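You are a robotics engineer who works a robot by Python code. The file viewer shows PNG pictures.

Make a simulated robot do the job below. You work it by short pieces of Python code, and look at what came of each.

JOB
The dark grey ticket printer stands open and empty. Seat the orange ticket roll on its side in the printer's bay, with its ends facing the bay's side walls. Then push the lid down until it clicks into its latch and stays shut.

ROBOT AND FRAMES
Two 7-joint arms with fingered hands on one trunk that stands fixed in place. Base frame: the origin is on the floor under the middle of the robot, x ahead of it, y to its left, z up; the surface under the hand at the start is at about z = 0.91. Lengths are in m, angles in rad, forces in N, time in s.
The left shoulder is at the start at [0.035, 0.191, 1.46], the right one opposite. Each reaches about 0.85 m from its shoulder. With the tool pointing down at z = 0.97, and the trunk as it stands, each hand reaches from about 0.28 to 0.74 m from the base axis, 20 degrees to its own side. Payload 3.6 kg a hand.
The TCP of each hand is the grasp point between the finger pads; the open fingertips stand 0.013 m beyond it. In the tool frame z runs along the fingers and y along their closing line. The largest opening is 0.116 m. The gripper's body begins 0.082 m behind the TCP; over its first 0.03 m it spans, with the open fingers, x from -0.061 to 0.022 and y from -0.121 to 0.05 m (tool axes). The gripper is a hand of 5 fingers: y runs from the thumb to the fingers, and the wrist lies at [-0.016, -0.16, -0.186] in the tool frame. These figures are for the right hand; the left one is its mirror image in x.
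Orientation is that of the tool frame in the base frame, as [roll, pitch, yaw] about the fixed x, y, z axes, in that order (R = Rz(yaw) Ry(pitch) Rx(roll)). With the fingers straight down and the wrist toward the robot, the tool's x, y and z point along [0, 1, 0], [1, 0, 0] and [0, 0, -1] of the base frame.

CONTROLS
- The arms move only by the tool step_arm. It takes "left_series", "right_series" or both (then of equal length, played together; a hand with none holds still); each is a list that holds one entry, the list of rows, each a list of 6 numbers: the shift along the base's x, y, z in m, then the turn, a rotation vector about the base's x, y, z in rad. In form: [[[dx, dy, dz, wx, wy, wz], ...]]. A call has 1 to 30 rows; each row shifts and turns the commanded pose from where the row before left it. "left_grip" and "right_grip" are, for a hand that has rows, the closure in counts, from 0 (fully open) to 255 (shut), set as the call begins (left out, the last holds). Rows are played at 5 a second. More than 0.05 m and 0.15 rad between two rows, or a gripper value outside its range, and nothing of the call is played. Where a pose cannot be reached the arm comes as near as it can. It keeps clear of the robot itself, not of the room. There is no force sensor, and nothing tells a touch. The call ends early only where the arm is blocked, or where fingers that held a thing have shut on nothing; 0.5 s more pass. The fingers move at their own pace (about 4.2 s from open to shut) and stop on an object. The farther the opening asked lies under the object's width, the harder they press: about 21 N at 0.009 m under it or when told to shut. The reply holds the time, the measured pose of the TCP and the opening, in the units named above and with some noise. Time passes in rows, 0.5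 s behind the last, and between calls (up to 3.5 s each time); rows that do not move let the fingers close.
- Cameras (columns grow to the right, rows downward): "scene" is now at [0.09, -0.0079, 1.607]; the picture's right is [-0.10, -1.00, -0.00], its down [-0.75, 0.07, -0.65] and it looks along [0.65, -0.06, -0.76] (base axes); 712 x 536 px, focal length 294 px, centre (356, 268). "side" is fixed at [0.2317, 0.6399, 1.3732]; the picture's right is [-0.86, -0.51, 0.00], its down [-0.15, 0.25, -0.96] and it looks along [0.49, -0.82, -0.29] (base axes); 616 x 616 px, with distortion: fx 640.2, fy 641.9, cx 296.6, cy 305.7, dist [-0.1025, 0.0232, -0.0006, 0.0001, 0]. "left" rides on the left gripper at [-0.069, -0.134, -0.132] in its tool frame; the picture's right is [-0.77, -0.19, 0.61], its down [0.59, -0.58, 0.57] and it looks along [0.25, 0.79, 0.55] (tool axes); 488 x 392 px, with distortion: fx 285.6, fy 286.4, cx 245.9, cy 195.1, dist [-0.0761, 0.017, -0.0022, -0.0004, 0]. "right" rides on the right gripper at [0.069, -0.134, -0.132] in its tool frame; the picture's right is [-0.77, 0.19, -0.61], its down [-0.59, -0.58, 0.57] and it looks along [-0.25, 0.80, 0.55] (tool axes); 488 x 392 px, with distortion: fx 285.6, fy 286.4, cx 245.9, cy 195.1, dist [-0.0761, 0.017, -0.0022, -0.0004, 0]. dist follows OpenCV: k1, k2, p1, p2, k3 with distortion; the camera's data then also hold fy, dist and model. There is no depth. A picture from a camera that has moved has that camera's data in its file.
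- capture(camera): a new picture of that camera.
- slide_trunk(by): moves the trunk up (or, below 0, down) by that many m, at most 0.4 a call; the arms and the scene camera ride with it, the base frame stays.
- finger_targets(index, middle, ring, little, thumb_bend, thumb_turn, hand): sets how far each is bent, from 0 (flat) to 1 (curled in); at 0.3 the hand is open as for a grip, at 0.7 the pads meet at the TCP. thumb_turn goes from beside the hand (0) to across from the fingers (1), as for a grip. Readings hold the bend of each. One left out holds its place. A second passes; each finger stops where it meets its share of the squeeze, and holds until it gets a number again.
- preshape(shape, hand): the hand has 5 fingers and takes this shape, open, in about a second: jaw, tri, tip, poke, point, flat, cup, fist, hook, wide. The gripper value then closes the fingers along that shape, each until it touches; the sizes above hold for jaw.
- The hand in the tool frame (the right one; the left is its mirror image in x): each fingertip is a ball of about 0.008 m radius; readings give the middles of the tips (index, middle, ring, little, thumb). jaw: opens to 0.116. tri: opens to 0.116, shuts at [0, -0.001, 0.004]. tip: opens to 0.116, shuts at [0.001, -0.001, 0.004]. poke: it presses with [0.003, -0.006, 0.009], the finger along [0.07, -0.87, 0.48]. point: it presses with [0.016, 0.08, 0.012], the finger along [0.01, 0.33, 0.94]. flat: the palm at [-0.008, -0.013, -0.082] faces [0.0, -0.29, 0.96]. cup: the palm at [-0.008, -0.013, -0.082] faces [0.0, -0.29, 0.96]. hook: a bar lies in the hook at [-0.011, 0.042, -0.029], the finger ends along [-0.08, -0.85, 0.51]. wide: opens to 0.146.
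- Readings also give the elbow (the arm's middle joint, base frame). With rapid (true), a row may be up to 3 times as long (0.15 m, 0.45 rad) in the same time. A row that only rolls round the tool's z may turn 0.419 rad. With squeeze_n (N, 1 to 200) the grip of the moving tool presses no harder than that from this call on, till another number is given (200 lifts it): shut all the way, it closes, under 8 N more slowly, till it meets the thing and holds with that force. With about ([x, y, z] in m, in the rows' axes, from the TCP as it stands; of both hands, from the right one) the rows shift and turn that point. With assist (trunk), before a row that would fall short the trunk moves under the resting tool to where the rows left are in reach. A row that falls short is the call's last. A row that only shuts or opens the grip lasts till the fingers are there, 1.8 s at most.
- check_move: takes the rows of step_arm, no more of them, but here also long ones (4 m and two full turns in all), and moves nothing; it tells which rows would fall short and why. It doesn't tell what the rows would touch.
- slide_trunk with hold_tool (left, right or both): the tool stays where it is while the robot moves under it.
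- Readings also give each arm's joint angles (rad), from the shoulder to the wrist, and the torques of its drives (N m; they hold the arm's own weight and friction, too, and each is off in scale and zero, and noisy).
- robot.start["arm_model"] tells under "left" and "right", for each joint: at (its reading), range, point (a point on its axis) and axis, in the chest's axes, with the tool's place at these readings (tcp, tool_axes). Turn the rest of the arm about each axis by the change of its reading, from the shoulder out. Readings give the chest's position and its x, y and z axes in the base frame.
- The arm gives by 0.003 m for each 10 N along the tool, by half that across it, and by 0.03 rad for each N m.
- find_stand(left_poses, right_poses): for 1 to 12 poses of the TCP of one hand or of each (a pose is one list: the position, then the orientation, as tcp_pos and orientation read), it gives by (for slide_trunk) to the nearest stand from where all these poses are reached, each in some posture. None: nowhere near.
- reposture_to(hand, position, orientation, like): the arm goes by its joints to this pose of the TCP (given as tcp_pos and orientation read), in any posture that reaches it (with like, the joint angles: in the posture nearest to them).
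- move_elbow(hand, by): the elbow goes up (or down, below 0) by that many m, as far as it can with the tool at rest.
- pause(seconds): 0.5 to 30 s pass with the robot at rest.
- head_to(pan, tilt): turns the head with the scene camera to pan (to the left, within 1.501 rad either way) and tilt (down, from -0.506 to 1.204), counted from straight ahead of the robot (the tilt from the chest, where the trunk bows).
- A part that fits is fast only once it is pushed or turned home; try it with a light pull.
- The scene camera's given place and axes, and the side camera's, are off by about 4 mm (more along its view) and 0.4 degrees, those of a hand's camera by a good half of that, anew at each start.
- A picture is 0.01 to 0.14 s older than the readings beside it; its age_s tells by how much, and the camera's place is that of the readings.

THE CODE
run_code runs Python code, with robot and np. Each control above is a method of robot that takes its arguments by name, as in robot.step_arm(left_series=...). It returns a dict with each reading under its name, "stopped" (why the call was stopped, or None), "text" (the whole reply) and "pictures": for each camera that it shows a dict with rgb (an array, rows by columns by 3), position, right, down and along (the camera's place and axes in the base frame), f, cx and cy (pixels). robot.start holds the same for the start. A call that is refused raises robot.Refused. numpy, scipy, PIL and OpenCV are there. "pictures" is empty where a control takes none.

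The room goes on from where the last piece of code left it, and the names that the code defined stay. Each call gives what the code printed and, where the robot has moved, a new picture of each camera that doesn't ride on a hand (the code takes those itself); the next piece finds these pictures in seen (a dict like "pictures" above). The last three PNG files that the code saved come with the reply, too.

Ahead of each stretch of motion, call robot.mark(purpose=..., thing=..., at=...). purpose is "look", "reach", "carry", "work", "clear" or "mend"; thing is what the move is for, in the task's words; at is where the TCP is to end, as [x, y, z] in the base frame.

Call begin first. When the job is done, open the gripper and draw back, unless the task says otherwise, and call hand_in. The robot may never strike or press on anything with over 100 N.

Request:
begin()

```text
The code runs in /workdir/runs/start0.
time_s: 0.0
left_tcp_pos: [0.5682, 0.1292, 1.2923]
left_orientation: [3.141, 0.001, 1.572]
left_gripper_width: 0.116
left_shape: jaw
left_bend: [0.3, 0.3, 0.3, 0.3, 0.3, 0.98]
left_fingertips: [[-0.0087, 0.0655, 0.0054], [0.01, 0.0662, 0.0051], [0.0278, 0.0663, 0.0], [0.0435, 0.0664, -0.0201], [-0.0004, -0.067, 0.0044]]
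left_joint angles: [0.759, 0.497, -0.274, 1.988, 0.356, -1.758, 0.609]
left_joint torques: [15.42, 3.61, 4.85, 4.98, -0.83, 1.18, 0.0]
left_elbow: [0.268, 0.3025, 1.2799]
right_tcp_pos: [0.5131, -0.3081, 1.2825]
right_orientation: [-3.14, 0.001, 1.572]
right_gripper_width: 0.1159
right_shape: jaw
right_bend: [0.3, 0.3, 0.3, 0.3, 0.3, 0.98]
right_fingertips: [[0.0101, 0.0656, 0.0054], [-0.0097, 0.0656, 0.0047], [-0.0282, 0.0664, 0.0003], [-0.0449, 0.0666, -0.0202], [-0.0002, -0.0672, 0.004]]
right_joint angles: [0.482, 0.452, 0.36, 2.103, 0.471, -1.822, 0.044]
right_joint torques: [13.04, 6.59, 2.66, 3.79, -0.04, 1.49, -0.01]
right_elbow: [0.1974, -0.3215, 1.2272]
trunk travel left (down, up): [-0.647, 0.115]
chest position: [0.0021, -0.0001, 1.4541]
chest axes: [[1.0, 0.0, -0.0036], [0.0, 1.0, 0.0001], [0.0036, -0.0001, 1.0]]
head pan, tilt: [-0.098, 0.859]
at 0 s; pictures: scene, side
```

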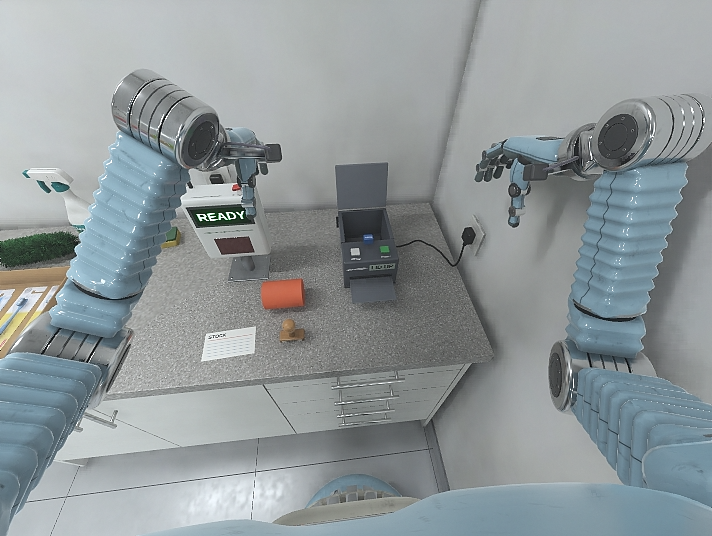

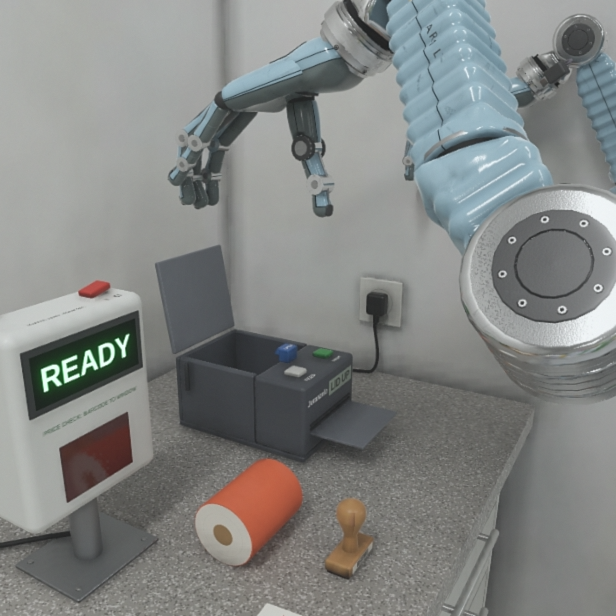

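```python
import numpy as np, cv2
from PIL import Image
print(robot.start.keys())
print(robot.start["arm_model"])
P={}
for c in ["scene","side","left","right"]:
    r=robot.capture(camera=c)
    P[c]=r["pictures"][c]
    print(c,{k:v for k,v in P[c].items() if k!="rgb"})
def crop(p,box,s,name):
    im=Image.fromarray(p["rgb"]).crop(box)
    im=im.resize((int(im.width*s),int(im.height*s)),Image.BICUBIC); im.save(name)
crop(P["scene"],(240,150,420,360),5,"a.png")
crop(P["side"],(140,230,420,590),3,"b.png")
Image.fromarray(np.hstack([P["left"]["rgb"],P["right"]["rgb"]])).save("c.png")
```

```text
dict_keys(['stopped', 'text', 'time_s', 'left_tcp_pos', 'left_orientation', 'left_gripper_width', 'left_shape', 'left_bend', 'left_fingertips', 'left_joint angles', 'left_joint torques', 'left_elbow', 'right_tcp_pos', 'right_orientation', 'right_gripper_width', 'right_shape', 'right_bend', 'right_fingertips', 'right_joint angles', 'right_joint torques', 'right_elbow', 'trunk travel left (down, up)', 'chest position', 'chest axes', 'head pan, tilt', 'pictures', 'arm_model'])
{'left': {'at': [0.75887, 0.49724, -0.27437, 1.98706, 0.35552, -1.75737, 0.60825], 'range': [[-1.15192, 2.96706], [-0.40143, 2.56563], [-2.56563, 2.56563], [0.03491, 2.51327], [-2.86234, 2.86234], [-2.00713, 2.00713], [-3.00197, 3.00197]], 'point': [[0.0196, 0.1247, 0.0001], [0.0334, 0.1911, 0.0054], [0.0966, 0.2283, -0.0528], [0.2654, 0.3023, -0.1735], [0.3289, 0.256, -0.1171], [0.407, 0.1461, 0.0248], [0.448, 0.1461, -0.0118]], 'axis': [[0.0001, -0.9554, -0.2954], [0.7254, -0.2033, 0.6577], [-0.675, -0.3974, 0.6216], [-0.0666, -0.8063, -0.5878], [-0.3991, 0.5615, -0.7249], [-0.3808, -0.8207, -0.426], [-0.7456, 0.0001, 0.6665]], 'slides': [False, False, False, False, False, False, False], 'tcp': [0.5678, 0.1298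, -0.1609], 'tool_axes': [[0.0, 1.0, -0.0001], [1.0, 0.0, 0.0036], [0.0036, -0.0001, -1.0]]}, 'right': {'at': [0.48223, 0.45169, 0.35901, 2.10399, 0.47054, -1.82177, 0.04294], 'range': [[-1.15192, 2.96706], [-0.40143, 2.56563], [-2.56563, 2.56563], [0.03491, 2.51327], [-2.86234, 2.86234], [-2.00713, 2.00713], [-3.00197, 3.00197]], 'point': [[0.0196, -0.1244, 0.0001], [0.0289, -0.1918, 0.0023], [0.0718, -0.2295, -0.0718], [0.1955, -0.3231, -0.2283], [0.2613, -0.3322, -0.1581], [0.3514, -0.3241, 0.0156], [0.3924, -0.3241, -0.021]], 'axis': [[-0.0001, -0.9553, 0.2956], [-0.8858, -0.1371, -0.4433], [0.4587, -0.4032, -0.7919], [-0.377, -0.8953, 0.2374], [0.4598, 0.0416, 0.887], [0.0286, -0.9991, 0.0321], [0.7456, -0.0001, -0.6664]], 'slides': [False, False, False, False, False, False, False], 'tcp': [0.5122, -0.3079, -0.1701], 'tool_axes': [[0.0, 1.0, -0.0001], [1.0, 0.0, 0.0037], [0.0037, -0.0001, -1.0]]}}
scene {'position': array([ 0.09  , -0.0079,  1.607 ]), 'right': array([-9.810e-02, -9.952e-01, -1.000e-04]), 'down': array([-0.7534,  0.0743, -0.6534]), 'along': array([ 0.6502, -0.0641, -0.7571]), 'f': 294.3, 'cx': 356.0, 'cy': 268.0, 'age_s': 0.013}
side {'position': array([0.2317, 0.6399, 1.3732]), 'right': array([-0.8605, -0.5095,  0.    ]), 'down': array([-0.1498,  0.253 , -0.9558]), 'along': array([ 0.4869, -0.8224, -0.2941]), 'f': 640.2, 'cx': 296.6, 'cy': 305.7, 'fy': 641.9, 'dist': array([-1.025e-01,  2.320e-02, -6.000e-04,  1.000e-04,  0.000e+00]), 'model': 'radial', 'age_s': 0.118}
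left {'position': array([0.4344, 0.0611, 1.4234]), 'right': array([-0.1869, -0.7696, -0.6105]), 'down': array([-0.5777,  0.5887, -0.5653]), 'along': array([ 0.7945,  0.247 , -0.5547]), 'f': 285.6, 'cx': 245.9, 'cy': 195.1, 'fy': 286.4, 'dist': array([-0.0761,  0.017 , -0.0022, -0.0004,  0.    ]), 'model': 'radial', 'age_s': 0.013}
right {'position': array([ 0.3781, -0.2377,  1.4132]), 'right': array([ 0.1864, -0.7695,  0.6108]), 'down': array([-0.5782, -0.5886, -0.5651]), 'along': array([ 0.7943, -0.2478, -0.5547]), 'f': 285.6, 'cx': 245.9, 'cy': 195.1, 'fy': 286.4, 'dist': array([-0.0761,  0.017 , -0.0022, -0.0004,  0.    ]), 'model': 'radial', 'age_s': 0.022}
at 0 s; pictures: a.png, b.png, c.png
```

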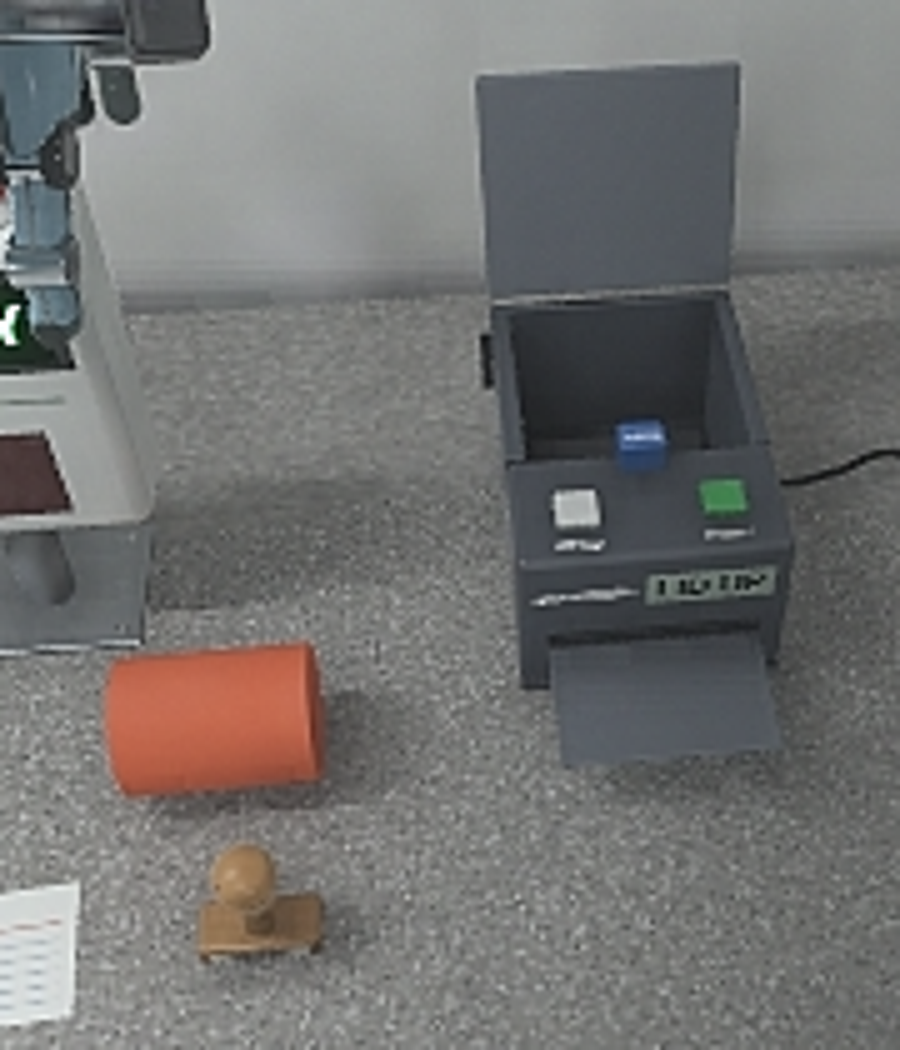

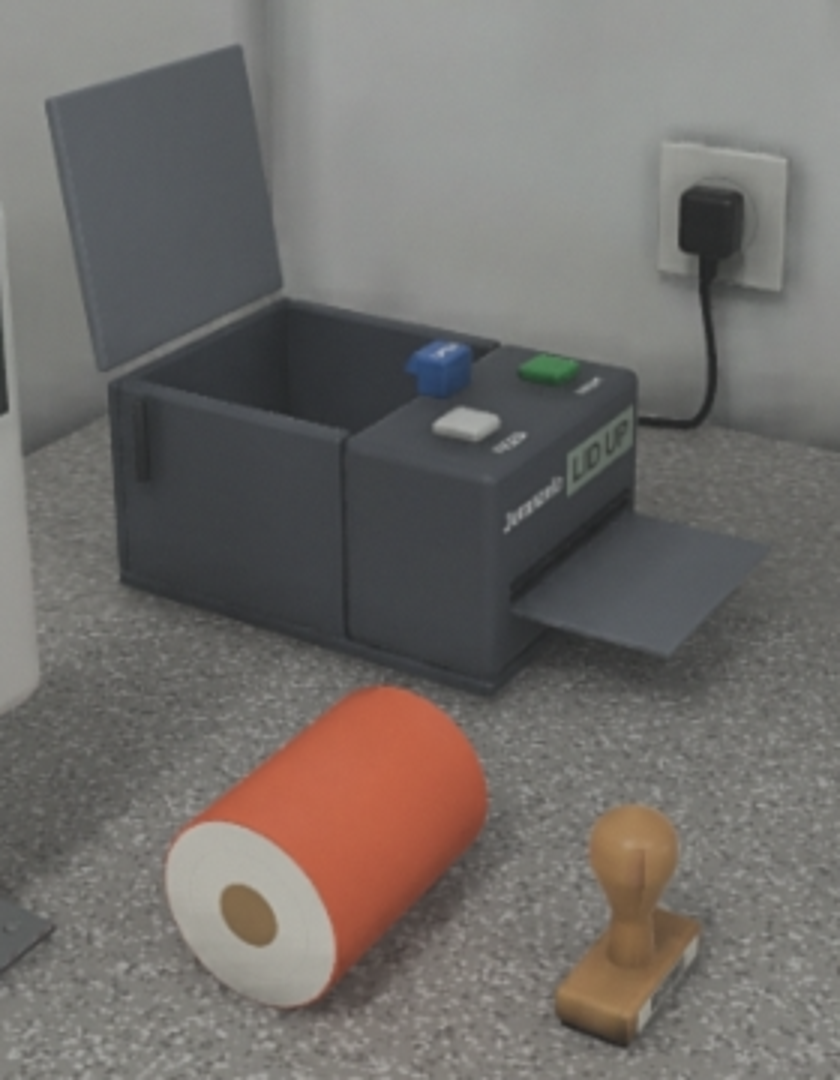

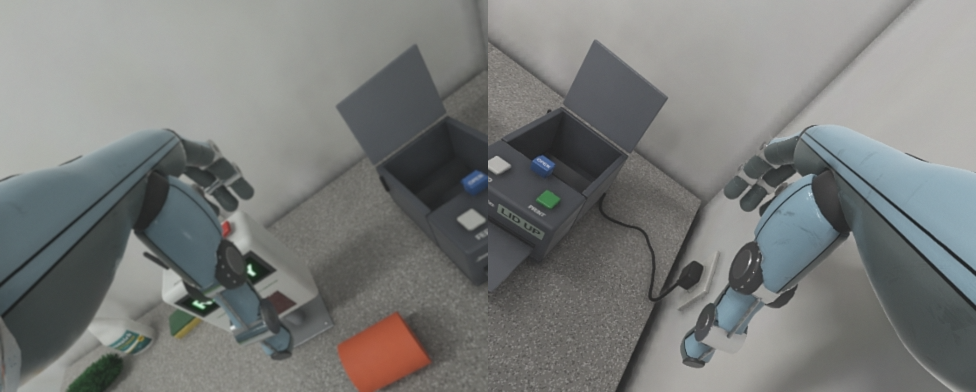

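```python
import pickle
def proj(p,X):
    X=np.atleast_2d(np.array(X,float))-p["position"]
    R=np.array([p["right"],p["down"],p["along"]])
    c=X@R.T
    K=np.array([[p["f"],0,p["cx"]],[0,p.get("fy",p["f"]),p["cy"]],[0,0,1]])
    d=np.array(p.get("dist",np.zeros(5)),float)
    uv,_=cv2.projectPoints(c,np.zeros(3),np.zeros(3),K,d)
    return uv.reshape(-1,2)
def ray(p,uv):
    K=np.array([[p["f"],0,p["cx"]],[0,p.get("fy",p["f"]),p["cy"]],[0,0,1]])
    d=np.array(p.get("dist",np.zeros(5)),float)
    n=cv2.undistortPoints(np.array([[uv]],float),K,d).ravel()
    v=n[0]*np.array(p["right"])+n[1]*np.array(p["down"])+np.array(p["along"])
    return np.array(p["position"]),v/np.linalg.norm(v)
def tri(obs):
    A=np.zeros((3,3));b=np.zeros(3)
    for p,uv in obs:
        o,v=ray(p,uv);M=np.eye(3)-np.outer(v,v);A+=M;b+=M@o
    X=np.linalg.solve(A,b)
    return X,[np.round(proj(p,X)[0]-uv,1) for p,uv in obs]
def onz(p,uv,z):
    o,v=ray(p,uv);return o+v*(z-o[2])/v[2]
def avg(c,n=6):
    ims=[]
    for i in range(n):
        p=robot.capture(camera=c)["pictures"][c]; ims.append(p["rgb"].astype(float))
    p=dict(p); p["rgb"]=np.clip(np.mean(ims,0),0,255).astype(np.uint8); return p
def crop(p,box,s,name,gamma=1.0):
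    a=(255*(p["rgb"]/255.)**gamma).astype(np.uint8)
    im=Image.fromarray(a).crop(box)
    im=im.resize((int(im.width*s),int(im.height*s)),Image.BICUBIC); im.save(name)
crop(P["left"],(308,30,488,300),4,"a.png",0.7)
crop(P["right"],(0,20,200,290),4,"b.png",0.7)
crop(P["left"],(308,290,458,392),6,"c.png",0.8)
```

```text
at 0 s; pictures: a.png, b.png, c.png
```

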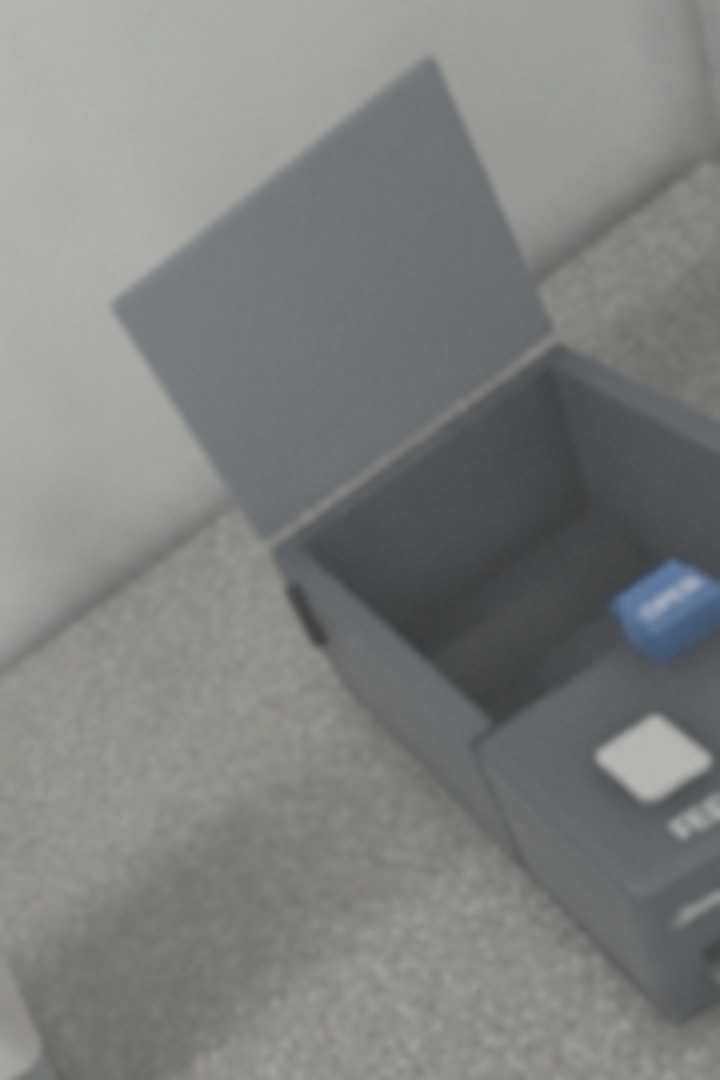

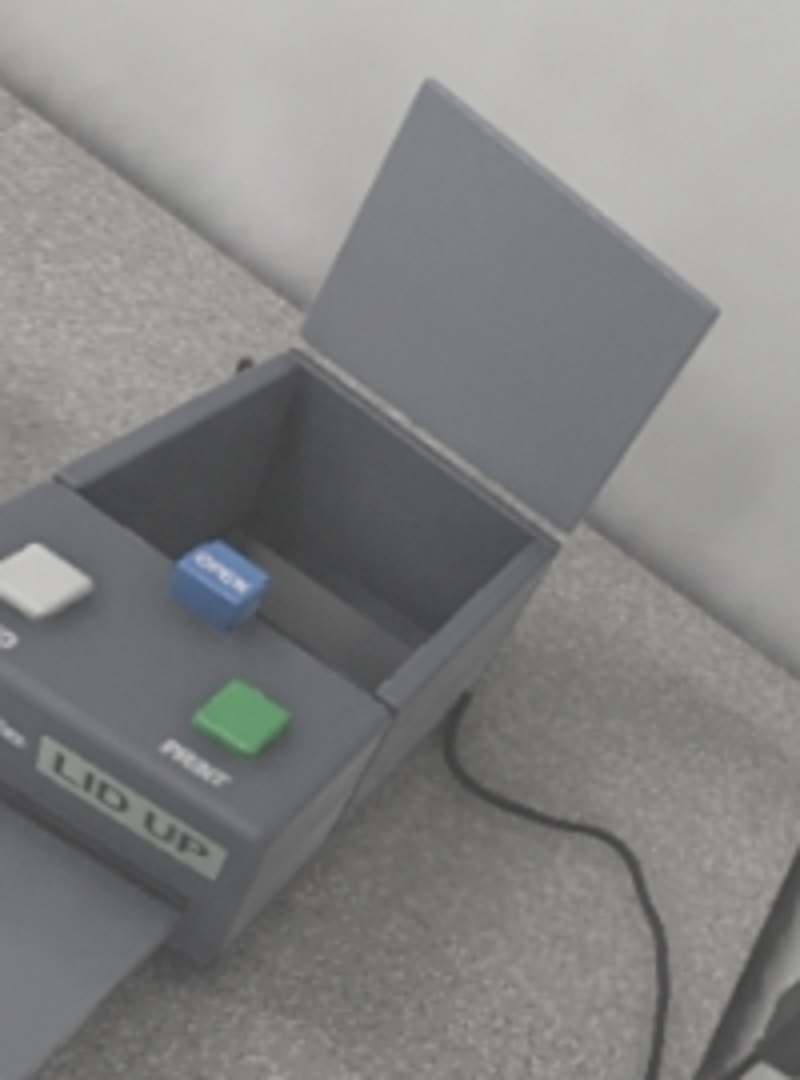

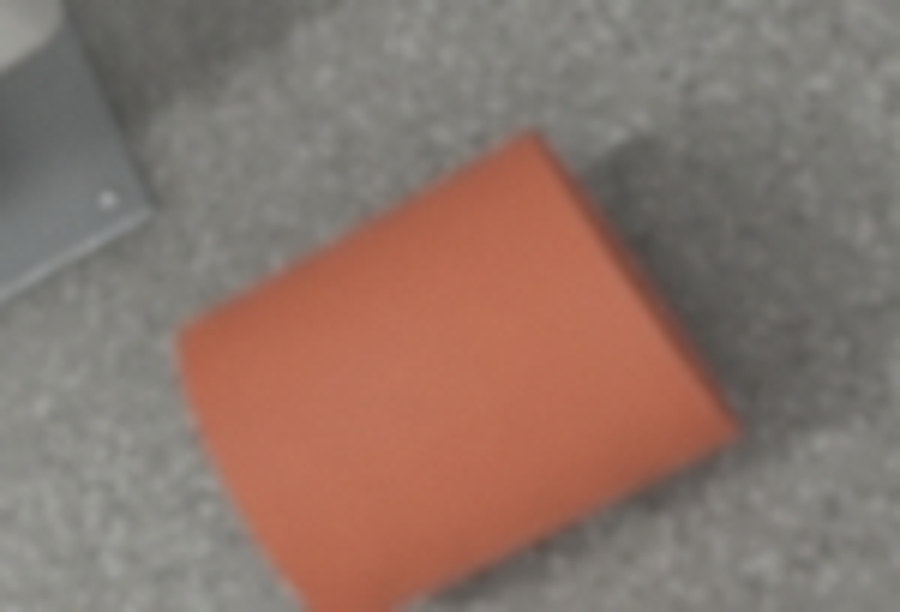

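```python
sc=lambda x,y:(P["scene"],(240+x/5,150+y/5))
si=lambda x,y:(P["side"],(140+x/3-.5,230+y/3-.5))
le=lambda x,y:(P["left"],(308+x/4-.5,30+y/4-.5))
ri=lambda x,y:(P["right"],(0+x/4-.5,20+y/4-.5))
pts={
"lidTL":[sc(476,76),si(48,100),le(111,305),ri(429,77)],
"lidTR":[sc(740,63),si(241,44),le(433,55),ri(720,312)],
"lidBL":[sc(492,299),si(102,371),le(265,542),ri(300,333)],
"lidBR":[sc(729,286),si(284,288),le(555,331),ri(568,532)],
"bayBL":[sc(492,307),si(110,382),le(273,550),ri(296,349)],
"bayBR":[sc(729,293),si(287,297),le(560,342),ri(560,542)],
"bayFL":[sc(506,461),si(345,440),le(476,738),ri(56,477)],
"bayFR":[sc(768,443),si(499,342),ri(393,707)],
"inBL":[sc(509,311),si(131,379),le(299,545),ri(301,365)],
"inBR":[sc(714,298),le(551,361),ri(534,537)],
"inFL":[sc(524,460),le(495,722),ri(77,487)],
"inFR":[sc(751,444),ri(375,692)],
"frontTL":[sc(518,563),si(492,480),le(640,893)],
"frontTR":[sc(794,543),si(637,373),ri(258,840)],
"frontBotL":[sc(523,688),si(490,695),le(678,1025)],
"feed":[sc(576,507),si(466,420),le(653,757),ri(40,578)],
"print":[sc(724,495),si(549,366),ri(242,715)],
"open":[sc(641,433),si(444,350),le(670,596),ri(222,570)],
"trayL":[sc(563,767),si(668,655)],
"trayR":[sc(781,748),si(771,547)],
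"stampTop":[sc(245,875),si(633,848)],
}
X={}
for k,o in pts.items():
    X[k],e=tri(o);print(k,np.round(X[k],4),[list(a) for a in e])
```

```text
lidTL [ 0.8549 -0.0216  1.1638] [[np.float64(-0.9), np.float64(1.2)], [np.float64(1.5), np.float64(0.3)], [np.float64(-1.0), np.float64(-0.2)], [np.float64(2.4), np.float64(-0.3)]]
lidTR [ 0.8545 -0.1723  1.1636] [[np.float64(-1.1), np.float64(1.2)], [np.float64(1.2), np.float64(0.5)], [np.float64(-0.9), np.float64(-0.8)], [np.float64(2.1), np.float64(-0.3)]]
lidBL [ 0.829  -0.022   1.0301] [[np.float64(-1.1), np.float64(0.2)], [np.float64(2.7), np.float64(1.0)], [np.float64(-1.2), np.float64(-0.1)], [np.float64(2.3), np.float64(0.2)]]
lidBR [ 0.8288 -0.1715  1.0295] [[np.float64(-1.1), np.float64(0.1)], [np.float64(1.8), np.float64(0.6)], [np.float64(-0.6), np.float64(0.1)], [np.float64(1.8), np.float64(0.2)]]
bayBL [ 0.8265 -0.0231  1.0245] [[np.float64(-0.6), np.float64(0.5)], [np.float64(2.1), np.float64(1.0)], [np.float64(-0.8), np.float64(0.1)], [np.float64(2.1), np.float64(-0.8)]]
bayBR [ 0.8266 -0.1712  1.0246] [[np.float64(-1.2), np.float64(0.4)], [np.float64(1.9), np.float64(0.7)], [np.float64(-0.5), np.float64(-0.0)], [np.float64(2.1), np.float64(-0.2)]]
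bayFL [ 0.688  -0.0237  1.025 ] [[np.float64(-0.4), np.float64(0.5)], [np.float64(2.1), np.float64(0.6)], [np.float64(-0.6), np.float64(0.8)], [np.float64(2.9), np.float64(-1.5)]]
bayFR [ 0.6901 -0.1708  1.0239] [[np.float64(-1.5), np.float64(0.3)], [np.float64(2.7), np.float64(1.1)], [np.float64(3.3), np.float64(-1.2)]]
inBL [ 0.8199 -0.0322  1.0248] [[np.float64(-1.0), np.float64(0.8)], [np.float64(2.6), np.float64(0.7)], [np.float64(-1.1), np.float64(0.0)], [np.float64(2.8), np.float64(-0.6)]]
inBR [ 0.8127 -0.1603  1.0304] [[np.float64(-0.8), np.float64(0.9)], [np.float64(1.4), np.float64(-0.2)], [np.float64(1.6), np.float64(-1.1)]]
inFL [ 0.6841 -0.0333  1.0297] [[np.float64(-0.6), np.float64(0.2)], [np.float64(1.7), np.float64(0.8)], [np.float64(1.8), np.float64(-1.0)]]
inFR [ 0.6758 -0.162   1.0376] [[np.float64(0.1), np.float64(0.3)], [np.float64(0.2), np.float64(-0.5)]]
frontTL [ 0.614 -0.026  1.022] [[np.float64(-0.1), np.float64(0.2)], [np.float64(1.0), np.float64(0.3)], [np.float64(-1.1), np.float64(-1.0)]]
frontTR [ 0.6109 -0.1703  1.0238] [[np.float64(-1.6), np.float64(0.7)], [np.float64(2.8), np.float64(0.4)], [np.float64(4.1), np.float64(-1.5)]]
frontBotL [ 0.6128 -0.0249  0.915 ] [[np.float64(-0.3), np.float64(-0.2)], [np.float64(1.7), np.float64(1.0)], [np.float64(-0.8), np.float64(-1.2)]]
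feed [ 0.6428 -0.0572  1.0319] [[np.float64(-1.1), np.float64(0.2)], [np.float64(2.8), np.float64(0.9)], [np.float64(-0.4), np.float64(0.1)], [np.float64(3.3), np.float64(-1.1)]]
print [ 0.643  -0.1372  1.0319] [[np.float64(-1.5), np.float64(0.5)], [np.float64(2.7), np.float64(0.6)], [np.float64(3.7), np.float64(-1.2)]]
open [ 0.6792 -0.0967  1.0468] [[np.float64(-1.1), np.float64(0.8)], [np.float64(2.3), np.float64(0.4)], [np.float64(-0.6), np.float64(0.1)], [np.float64(3.3), np.float64(-1.2)]]
trayL [ 0.5339 -0.0423  0.9494] [[np.float64(-0.1), np.float64(-0.8)], [np.float64(1.3), np.float64(1.2)]]
trayR [ 0.534  -0.1606  0.9504] [[np.float64(-0.1), np.float64(-0.8)], [np.float64(1.2), np.float64(1.1)]]
stampTop [0.472  0.1198 0.9703] [[np.float64(-0.0), np.float64(-0.9)], [np.float64(1.6), np.float64(1.5)]]
at 0 s; pictures: none, as the robot has not moved
```

```python
from scipy.spatial.transform import Rotation as Rot
from PIL import ImageDraw
np.set_printoptions(precision=4,suppress=True,linewidth=160)
def pose(r,h): return np.array(r[h+"_tcp_pos"]),Rot.from_euler("xyz",r[h+"_orientation"]).as_matrix()
def tips(r,h):
    p,R=pose(r,h); return p+np.array(r[h+"_fingertips"])@R.T
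def overlay(p,box,s,name,points=(),lines=(),gamma=1.0,rad=None):
    a=(255*(p["rgb"]/255.)**gamma).astype(np.uint8)
    im=Image.fromarray(a).crop(box); im=im.resize((int(im.width*s),int(im.height*s)),Image.BICUBIC)
    d=ImageDraw.Draw(im)
    f=lambda X:[tuple(q) for q in (proj(p,X)+0.5-np.array(box[:2]))*s]
    for Xp in points:
        u,v=f(Xp)[0]
        r_=3 if rad is None else rad*p["f"]/np.dot(np.array(Xp)-p["position"],p["along"])*s
        d.ellipse([u-r_,v-r_,u+r_,v+r_],outline=(255,0,0))
    for L in lines: d.line(f(L),fill=(0,255,0))
    if name: im.save(name)
    return im
T=np.vstack([tips(robot.start,"left"),tips(robot.start,"right")])
overlay(P["side"],(150,100,440,240),4,"a.png",T,rad=0.008)
a=overlay(P["scene"],(215,120,295,240),6,None,T,rad=0.008);b=overlay(P["scene"],(460,120,560,240),6,None,T,rad=0.008)
Image.fromarray(np.hstack([a,b])).save("b.png")
a=overlay(P["left"],(160,120,320,380),3,None,T[:5],rad=0.008);b=overlay(P["right"],(170,120,330,380),3,None,T[5:],rad=0.008)
Image.fromarray(np.hstack([a,b])).save("c.png")
print(robot.capture(camera="right")["text"])
for i in range(4):
    p=robot.capture(camera="right")["pictures"]["right"];print(p["position"],p["along"],p["right"])
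```

```text
taken
[ 0.3781 -0.2377  1.4132] [ 0.7943 -0.2478 -0.5547] [ 0.1864 -0.7695  0.6108]
[ 0.3781 -0.2377  1.4132] [ 0.7943 -0.2478 -0.5547] [ 0.1864 -0.7695  0.6108]
[ 0.3781 -0.2377  1.4132] [ 0.7943 -0.2478 -0.5547] [ 0.1864 -0.7695  0.6108]
[ 0.3781 -0.2377  1.4132] [ 0.7943 -0.2478 -0.5547] [ 0.1864 -0.7695  0.6108]
at 0 s; pictures: a.png, b.png, c.png
```

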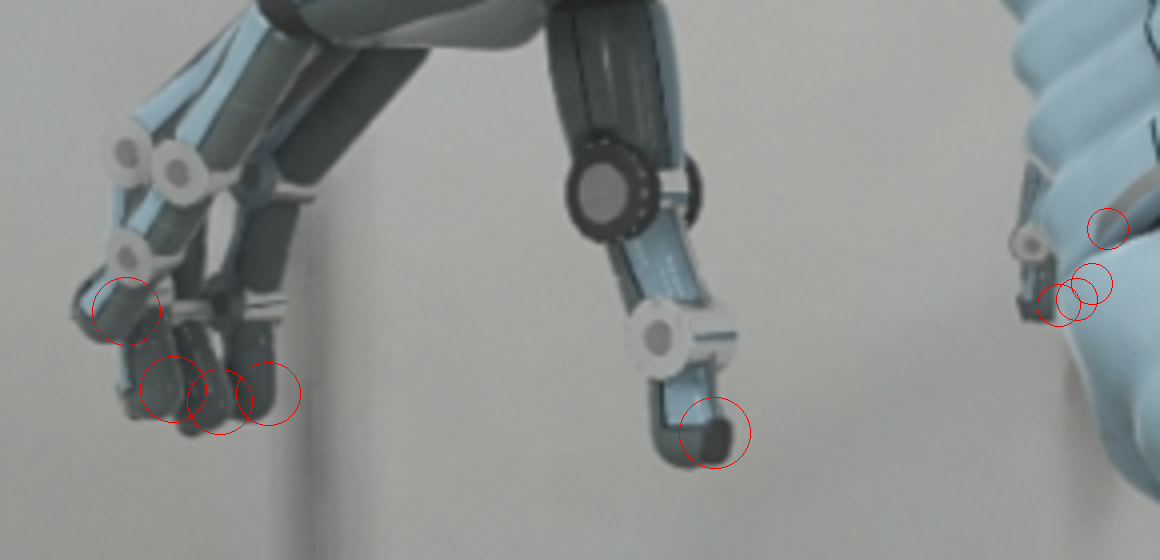

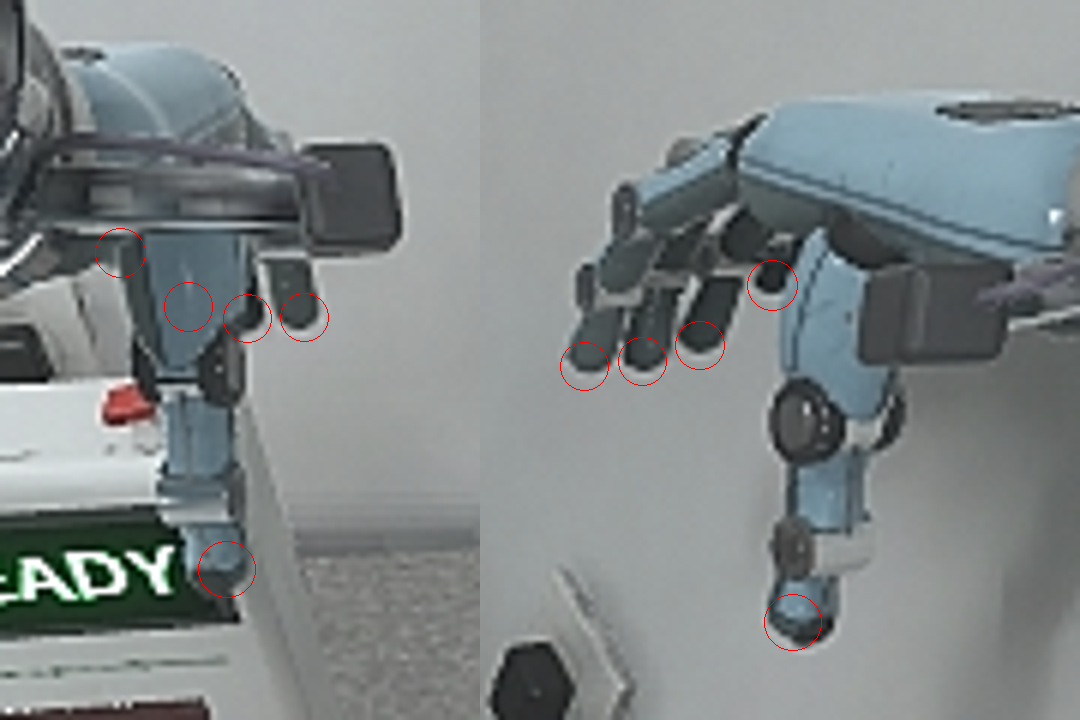

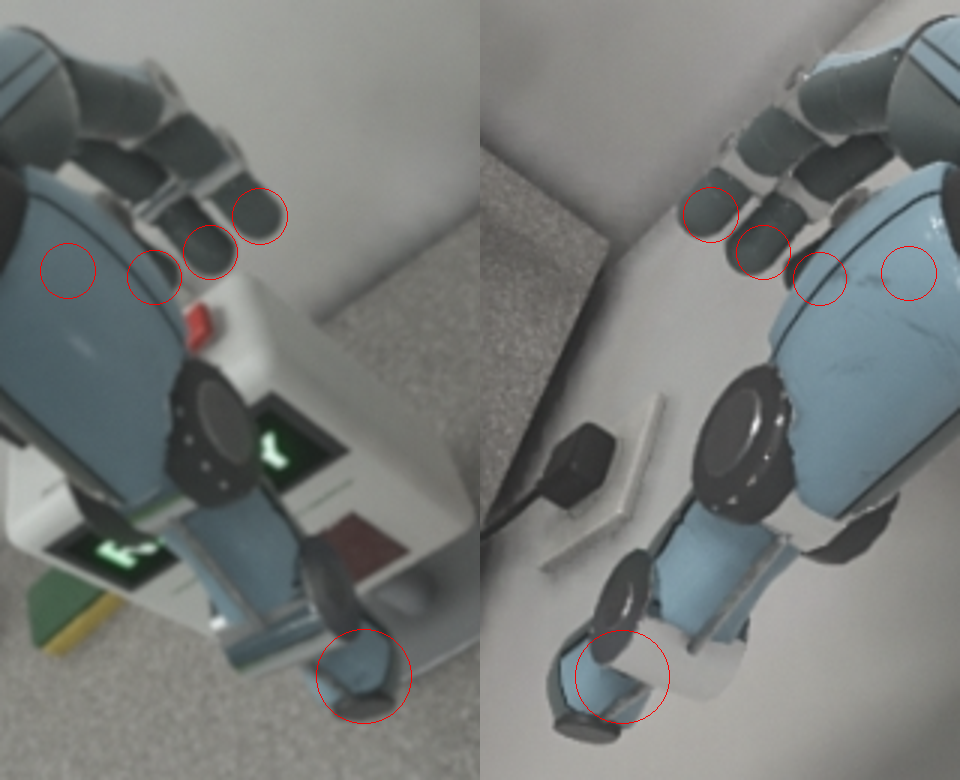

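```python
from scipy.optimize import least_squares
names=["scene","side","left","right"]
idn={id(P[c]):c for c in names}
def adj(p,d):
    q=dict(p);R=np.array([p["right"],p["down"],p["along"]]).T
    R2=R@Rot.from_rotvec(d[3:]).as_matrix()
    q["position"]=np.array(p["position"])+R@d[:3];q["right"],q["down"],q["along"]=R2.T
    return q
anch=[("side",T[4],(150+692/4-.5,100+435/4-.5)),("side",T[0],(150+250/4-.5,100+390/4-.5)),("side",T[3],(150+106/4-.5,100+311/4-.5)),("side",T[5],(150+1037/4-.5,100+302/4-.5)),
("scene",T[0],(215+299/6-.5,120+310/6-.5)),("scene",T[4],(215+218/6-.5,120+563/6-.5)),("scene",T[5],(460+110/6-.5,120+353/6-.5)),("scene",T[6],(460+166/6-.5,120+350/6-.5)),("scene",T[9],(460+322/6-.5,120+618/6-.5)),
("left",T[0],(160+256/3-.5,120+212/3-.5)),("left",T[1],(160+209/3-.5,120+250/3-.5)),("left",T[4],(160+355/3-.5,120+675/3-.5)),
("right",T[5],(170+226/3-.5,120+210/3-.5)),("right",T[6],(170+275/3-.5,120+248/3-.5)),("right",T[9],(170+120/3-.5,120+688/3-.5))]
keys=list(pts)
def res(v):
    C={c:adj(P[c],v[6*i:6*i+6]) for i,c in enumerate(names)}
    r=[]
    for i,c in enumerate(names):
        k=1 if i<2 else .6
        r+=list(v[6*i:6*i+3]/(0.003*k))+list(v[6*i+3:6*i+6]/(0.005*k))
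    for j,k in enumerate(keys):
        for p,uv in pts[k]:
            c=idn[id(p)];uv=np.array(uv)-(0.5 if c=="scene" else 0)
            r+=list((proj(C[c],v[24+3*j:27+3*j])[0]-uv)/0.5)
    for c,Xa,uv in anch: r+=list((proj(C[c],Xa)[0]-uv)/{"side":1.5,"scene":1,"left":3,"right":3}[c])
    return np.array(r)
v0=np.concatenate([np.zeros(24)]+[X[k] for k in keys])
s=least_squares(res,v0,loss="soft_l1")
D={c:s.x[6*i:6*i+6] for i,c in enumerate(names)}
C={c:adj(P[c],D[c]) for c in names}
print(D, np.sqrt(np.mean(s.fun**2)))
for j,k in enumerate(keys): X[k]=s.x[24+3*j:27+3*j];print(k,X[k])
# roll silhouettes
def orange(p):
    a=p["rgb"].astype(float); return (a[...,0]-a[...,1])
from scipy.spatial import ConvexHull
def cyl(c,yaw,r,L,n=72,pitch=0):
    a=np.array([-np.sin(yaw)*np.cos(pitch),np.cos(yaw)*np.cos(pitch),np.sin(pitch)]);u=np.array([np.cos(yaw),np.sin(yaw),0]);w=np.cross(u,a)
    t=np.linspace(0,2*np.pi,n)
    ring=r*(np.outer(np.cos(t),u)+np.outer(np.sin(t),w))
    return np.array(c)+ring+a*L/2,np.array(c)+ring-a*L/2
def contour(p,seed,white=False):
    o=orange(p);S=4
    o=cv2.resize(o,None,fx=S,fy=S,interpolation=cv2.INTER_LINEAR)
    th=0.42*o[int(seed[1]*S),int(seed[0]*S)]
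    n,l=cv2.connectedComponents((o>th).astype(np.uint8))
    m=(l==l[int(seed[1]*S),int(seed[0]*S)]).astype(np.uint8)
    c=max(cv2.findContours(m,cv2.RETR_EXTERNAL,cv2.CHAIN_APPROX_NONE)[0],key=len)[:,0]
    return (c[::6]+.5)/S-.5
cs={"scene":contour(P["scene"],(283,294)),"left":contour(P["left"],(385,355)),"side":contour(P["side"],(262,495))}
cs["left"]=cs["left"][cs["left"][:,1]<389]
q=cs["side"];q=q[(q[:,1]<502)|(q[:,0]>255)]
cs["side"]=np.vstack([q,[si(*a)[1] for a in [(166,870),(180,925),(215,975),(260,1002),(295,1008)]]])
def sd(hp,q):
    h=ConvexHull(hp);return (q@h.equations[:,:2].T+h.equations[:,2]).max(1)
def rr(v):
    A=np.vstack(cyl(v[:3],v[3],v[4],v[5]))
    return np.concatenate([sd(proj(C[c],A),cs[c]) for c in cs])
s2=least_squares(rr,[.55,.13,.945,0,.035,.1],loss="soft_l1",x_scale=.01);print(s2.x,np.std(s2.fun));roll=s2.x
L=cyl(roll[:3],*roll[3:])
overlay(C["side"],(170,430,400,600),4,"a.png",lines=L)
overlay(C["scene"],(215,230,345,360),6,"b.png",lines=L)
```

```text
{'scene': array([ 0.0002, -0.0005,  0.005 , -0.0042,  0.0004,  0.0011]), 'side': array([ 0.0021,  0.0003, -0.0009,  0.0001,  0.0046, -0.0011]), 'left': array([ 0.0006,  0.0001, -0.0028,  0.0008, -0.    ,  0.0009]), 'right': array([ 0.0024, -0.0001,  0.0029, -0.0005,  0.0015,  0.0001])} 0.5173436197461442
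lidTL [ 0.8521 -0.0241  1.1638]
lidTR [ 0.8501 -0.1737  1.1643]
lidBL [ 0.8269 -0.0241  1.0307]
lidBR [ 0.8254 -0.1731  1.0308]
bayBL [ 0.8243 -0.0258  1.0249]
bayBR [ 0.823  -0.1726  1.026 ]
bayFL [ 0.6864 -0.0265  1.025 ]
bayFR [ 0.6872 -0.172   1.0252]
inBL [ 0.8175 -0.0343  1.0251]
inBR [ 0.8156 -0.1623  1.0271]
inFL [ 0.6871 -0.0346  1.0259]
inFR [ 0.6877 -0.1631  1.025 ]
frontTL [ 0.6096 -0.0268  1.0233]
frontTR [ 0.6084 -0.1712  1.0246]
frontBotL [ 0.6082 -0.0252  0.9173]
feed [ 0.6411 -0.0593  1.0323]
print [ 0.6407 -0.1386  1.0327]
open [ 0.6769 -0.0987  1.0471]
trayL [ 0.5284 -0.0411  0.9529]
trayR [ 0.5276 -0.1575  0.9548]
stampTop [0.4682 0.1191 0.9725]
[0.5803 0.1423 0.9504 0.0099 0.0376 0.1021] 0.26890089648230253
at 0 s; pictures: a.png, b.png
```

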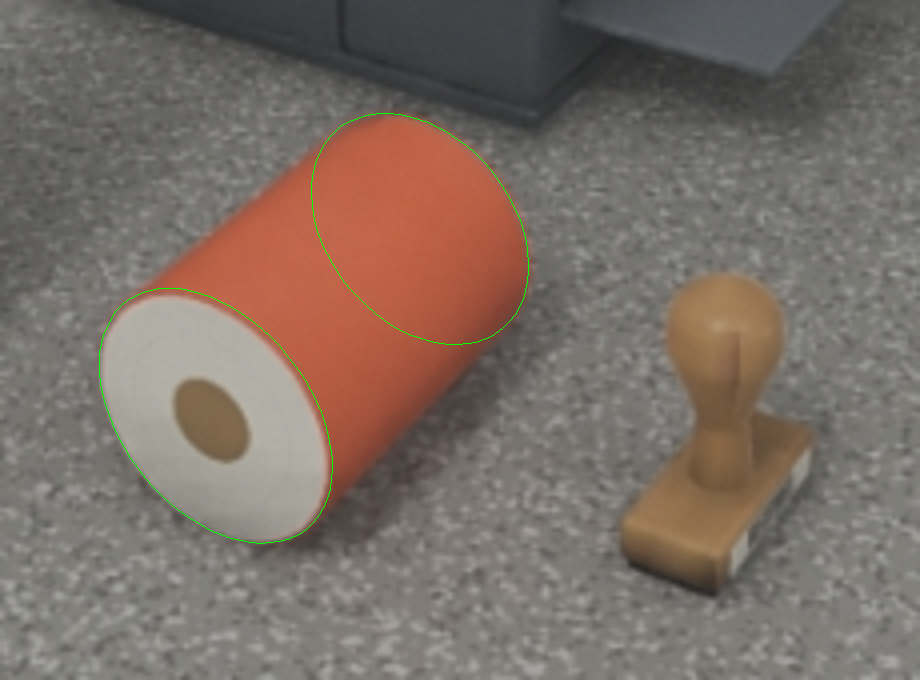

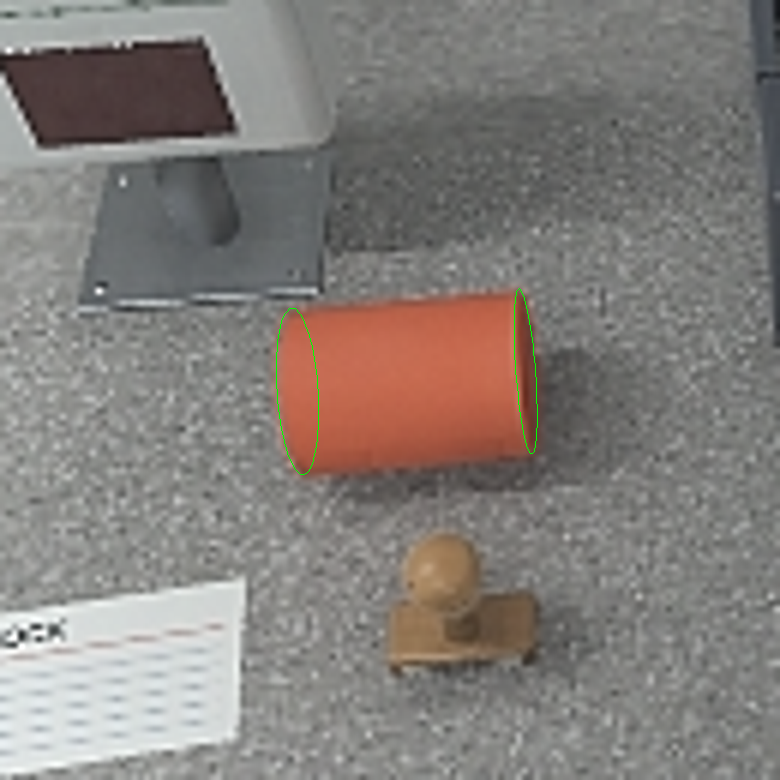

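```python
def rectify(p,o,u,v,ur,vr,s,gamma=0.8,step=0.01):
    U,V=np.meshgrid(np.arange(ur[0],ur[1],1/s),np.arange(vr[1],vr[0],-1/s))
    Xs=np.array(o)+U.reshape(-1,1)*np.array(u)+V.reshape(-1,1)*np.array(v)
    uv=proj(p,Xs).astype(np.float32).reshape(U.shape+(2,))
    a=cv2.remap((255*(p["rgb"]/255.)**gamma).astype(np.uint8),uv[...,0],uv[...,1],cv2.INTER_CUBIC)
    im=Image.fromarray(a);d=ImageDraw.Draw(im,"RGBA")
    for x in np.arange(np.ceil(ur[0]/step-1e-6),ur[1]/step)*step:
        d.line([((x-ur[0])*s,0),((x-ur[0])*s,im.height)],fill=(255,255,0,60));d.text(((x-ur[0])*s+1,0),"%d"%round(x*1000),fill=(255,0,0))
    for y in np.arange(np.ceil(vr[0]/step-1e-6),vr[1]/step)*step:
        d.line([(0,(vr[1]-y)*s),(im.width,(vr[1]-y)*s)],fill=(255,255,0,60));d.text((0,(vr[1]-y)*s),"%d"%round(y*1000),fill=(255,0,0))
    return im
p,R=pose(robot.start,"left")
rectify(C["side"],p,R[:,1],-R[:,2],(-.13,.11),(-.02,.17),4500).save("a.png")
rectify(C["side"],[0,-0.087,0],[1,0,0],[0,0,1],(.63,.72),(1.01,1.07),8000,step=.005).save("b.png")
a=overlay(C["side"],(0,260,200,616),3,None);b=overlay(C["scene"],(165,160,290,290),6,None)
im=Image.new("RGB",(1350,1068));im.paste(a,(0,0));im.paste(b,(600,0));im.save("c.png")
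def onplane(c,uv,ax,val):
    o,v=ray(C[c] if isinstance(c,str) else c,uv);return o+v*(val-o[ax])/v[ax]
print("floor BR",onplane("left",le(588,505)[1],1,-.163),onplane("left",le(588,505)[1],0,.817))
print("floor back",onplane("left",le(430,655)[1],0,.817))
print("floor BL",onplane("right",ri(252,525)[1],1,-.0345),onplane("right",ri(252,525)[1],0,.817),onplane("right",ri(238,530)[1],1,-.0345))
o=[np.pi,0,np.pi/2]
for h in ["left","right"]:
    print(h,robot.find_stand(**{h+"_poses":[[.58,.142,.95]+o,[.752,-.099,.97]+o,[.752,-.099,1.11]+o]})["text"])
```

```text
floor BR [ 0.8201 -0.163   0.9282] [ 0.817  -0.1612  0.9321]
floor back [ 0.817  -0.0663  0.9055]
floor BL [ 0.8253 -0.0345  0.9072] [ 0.817  -0.0383  0.9166] [ 0.813  -0.0345  0.9119]
left by: None
right by: -0.2
at 0 s; pictures: scene, side, a.png, b.png, c.png
```

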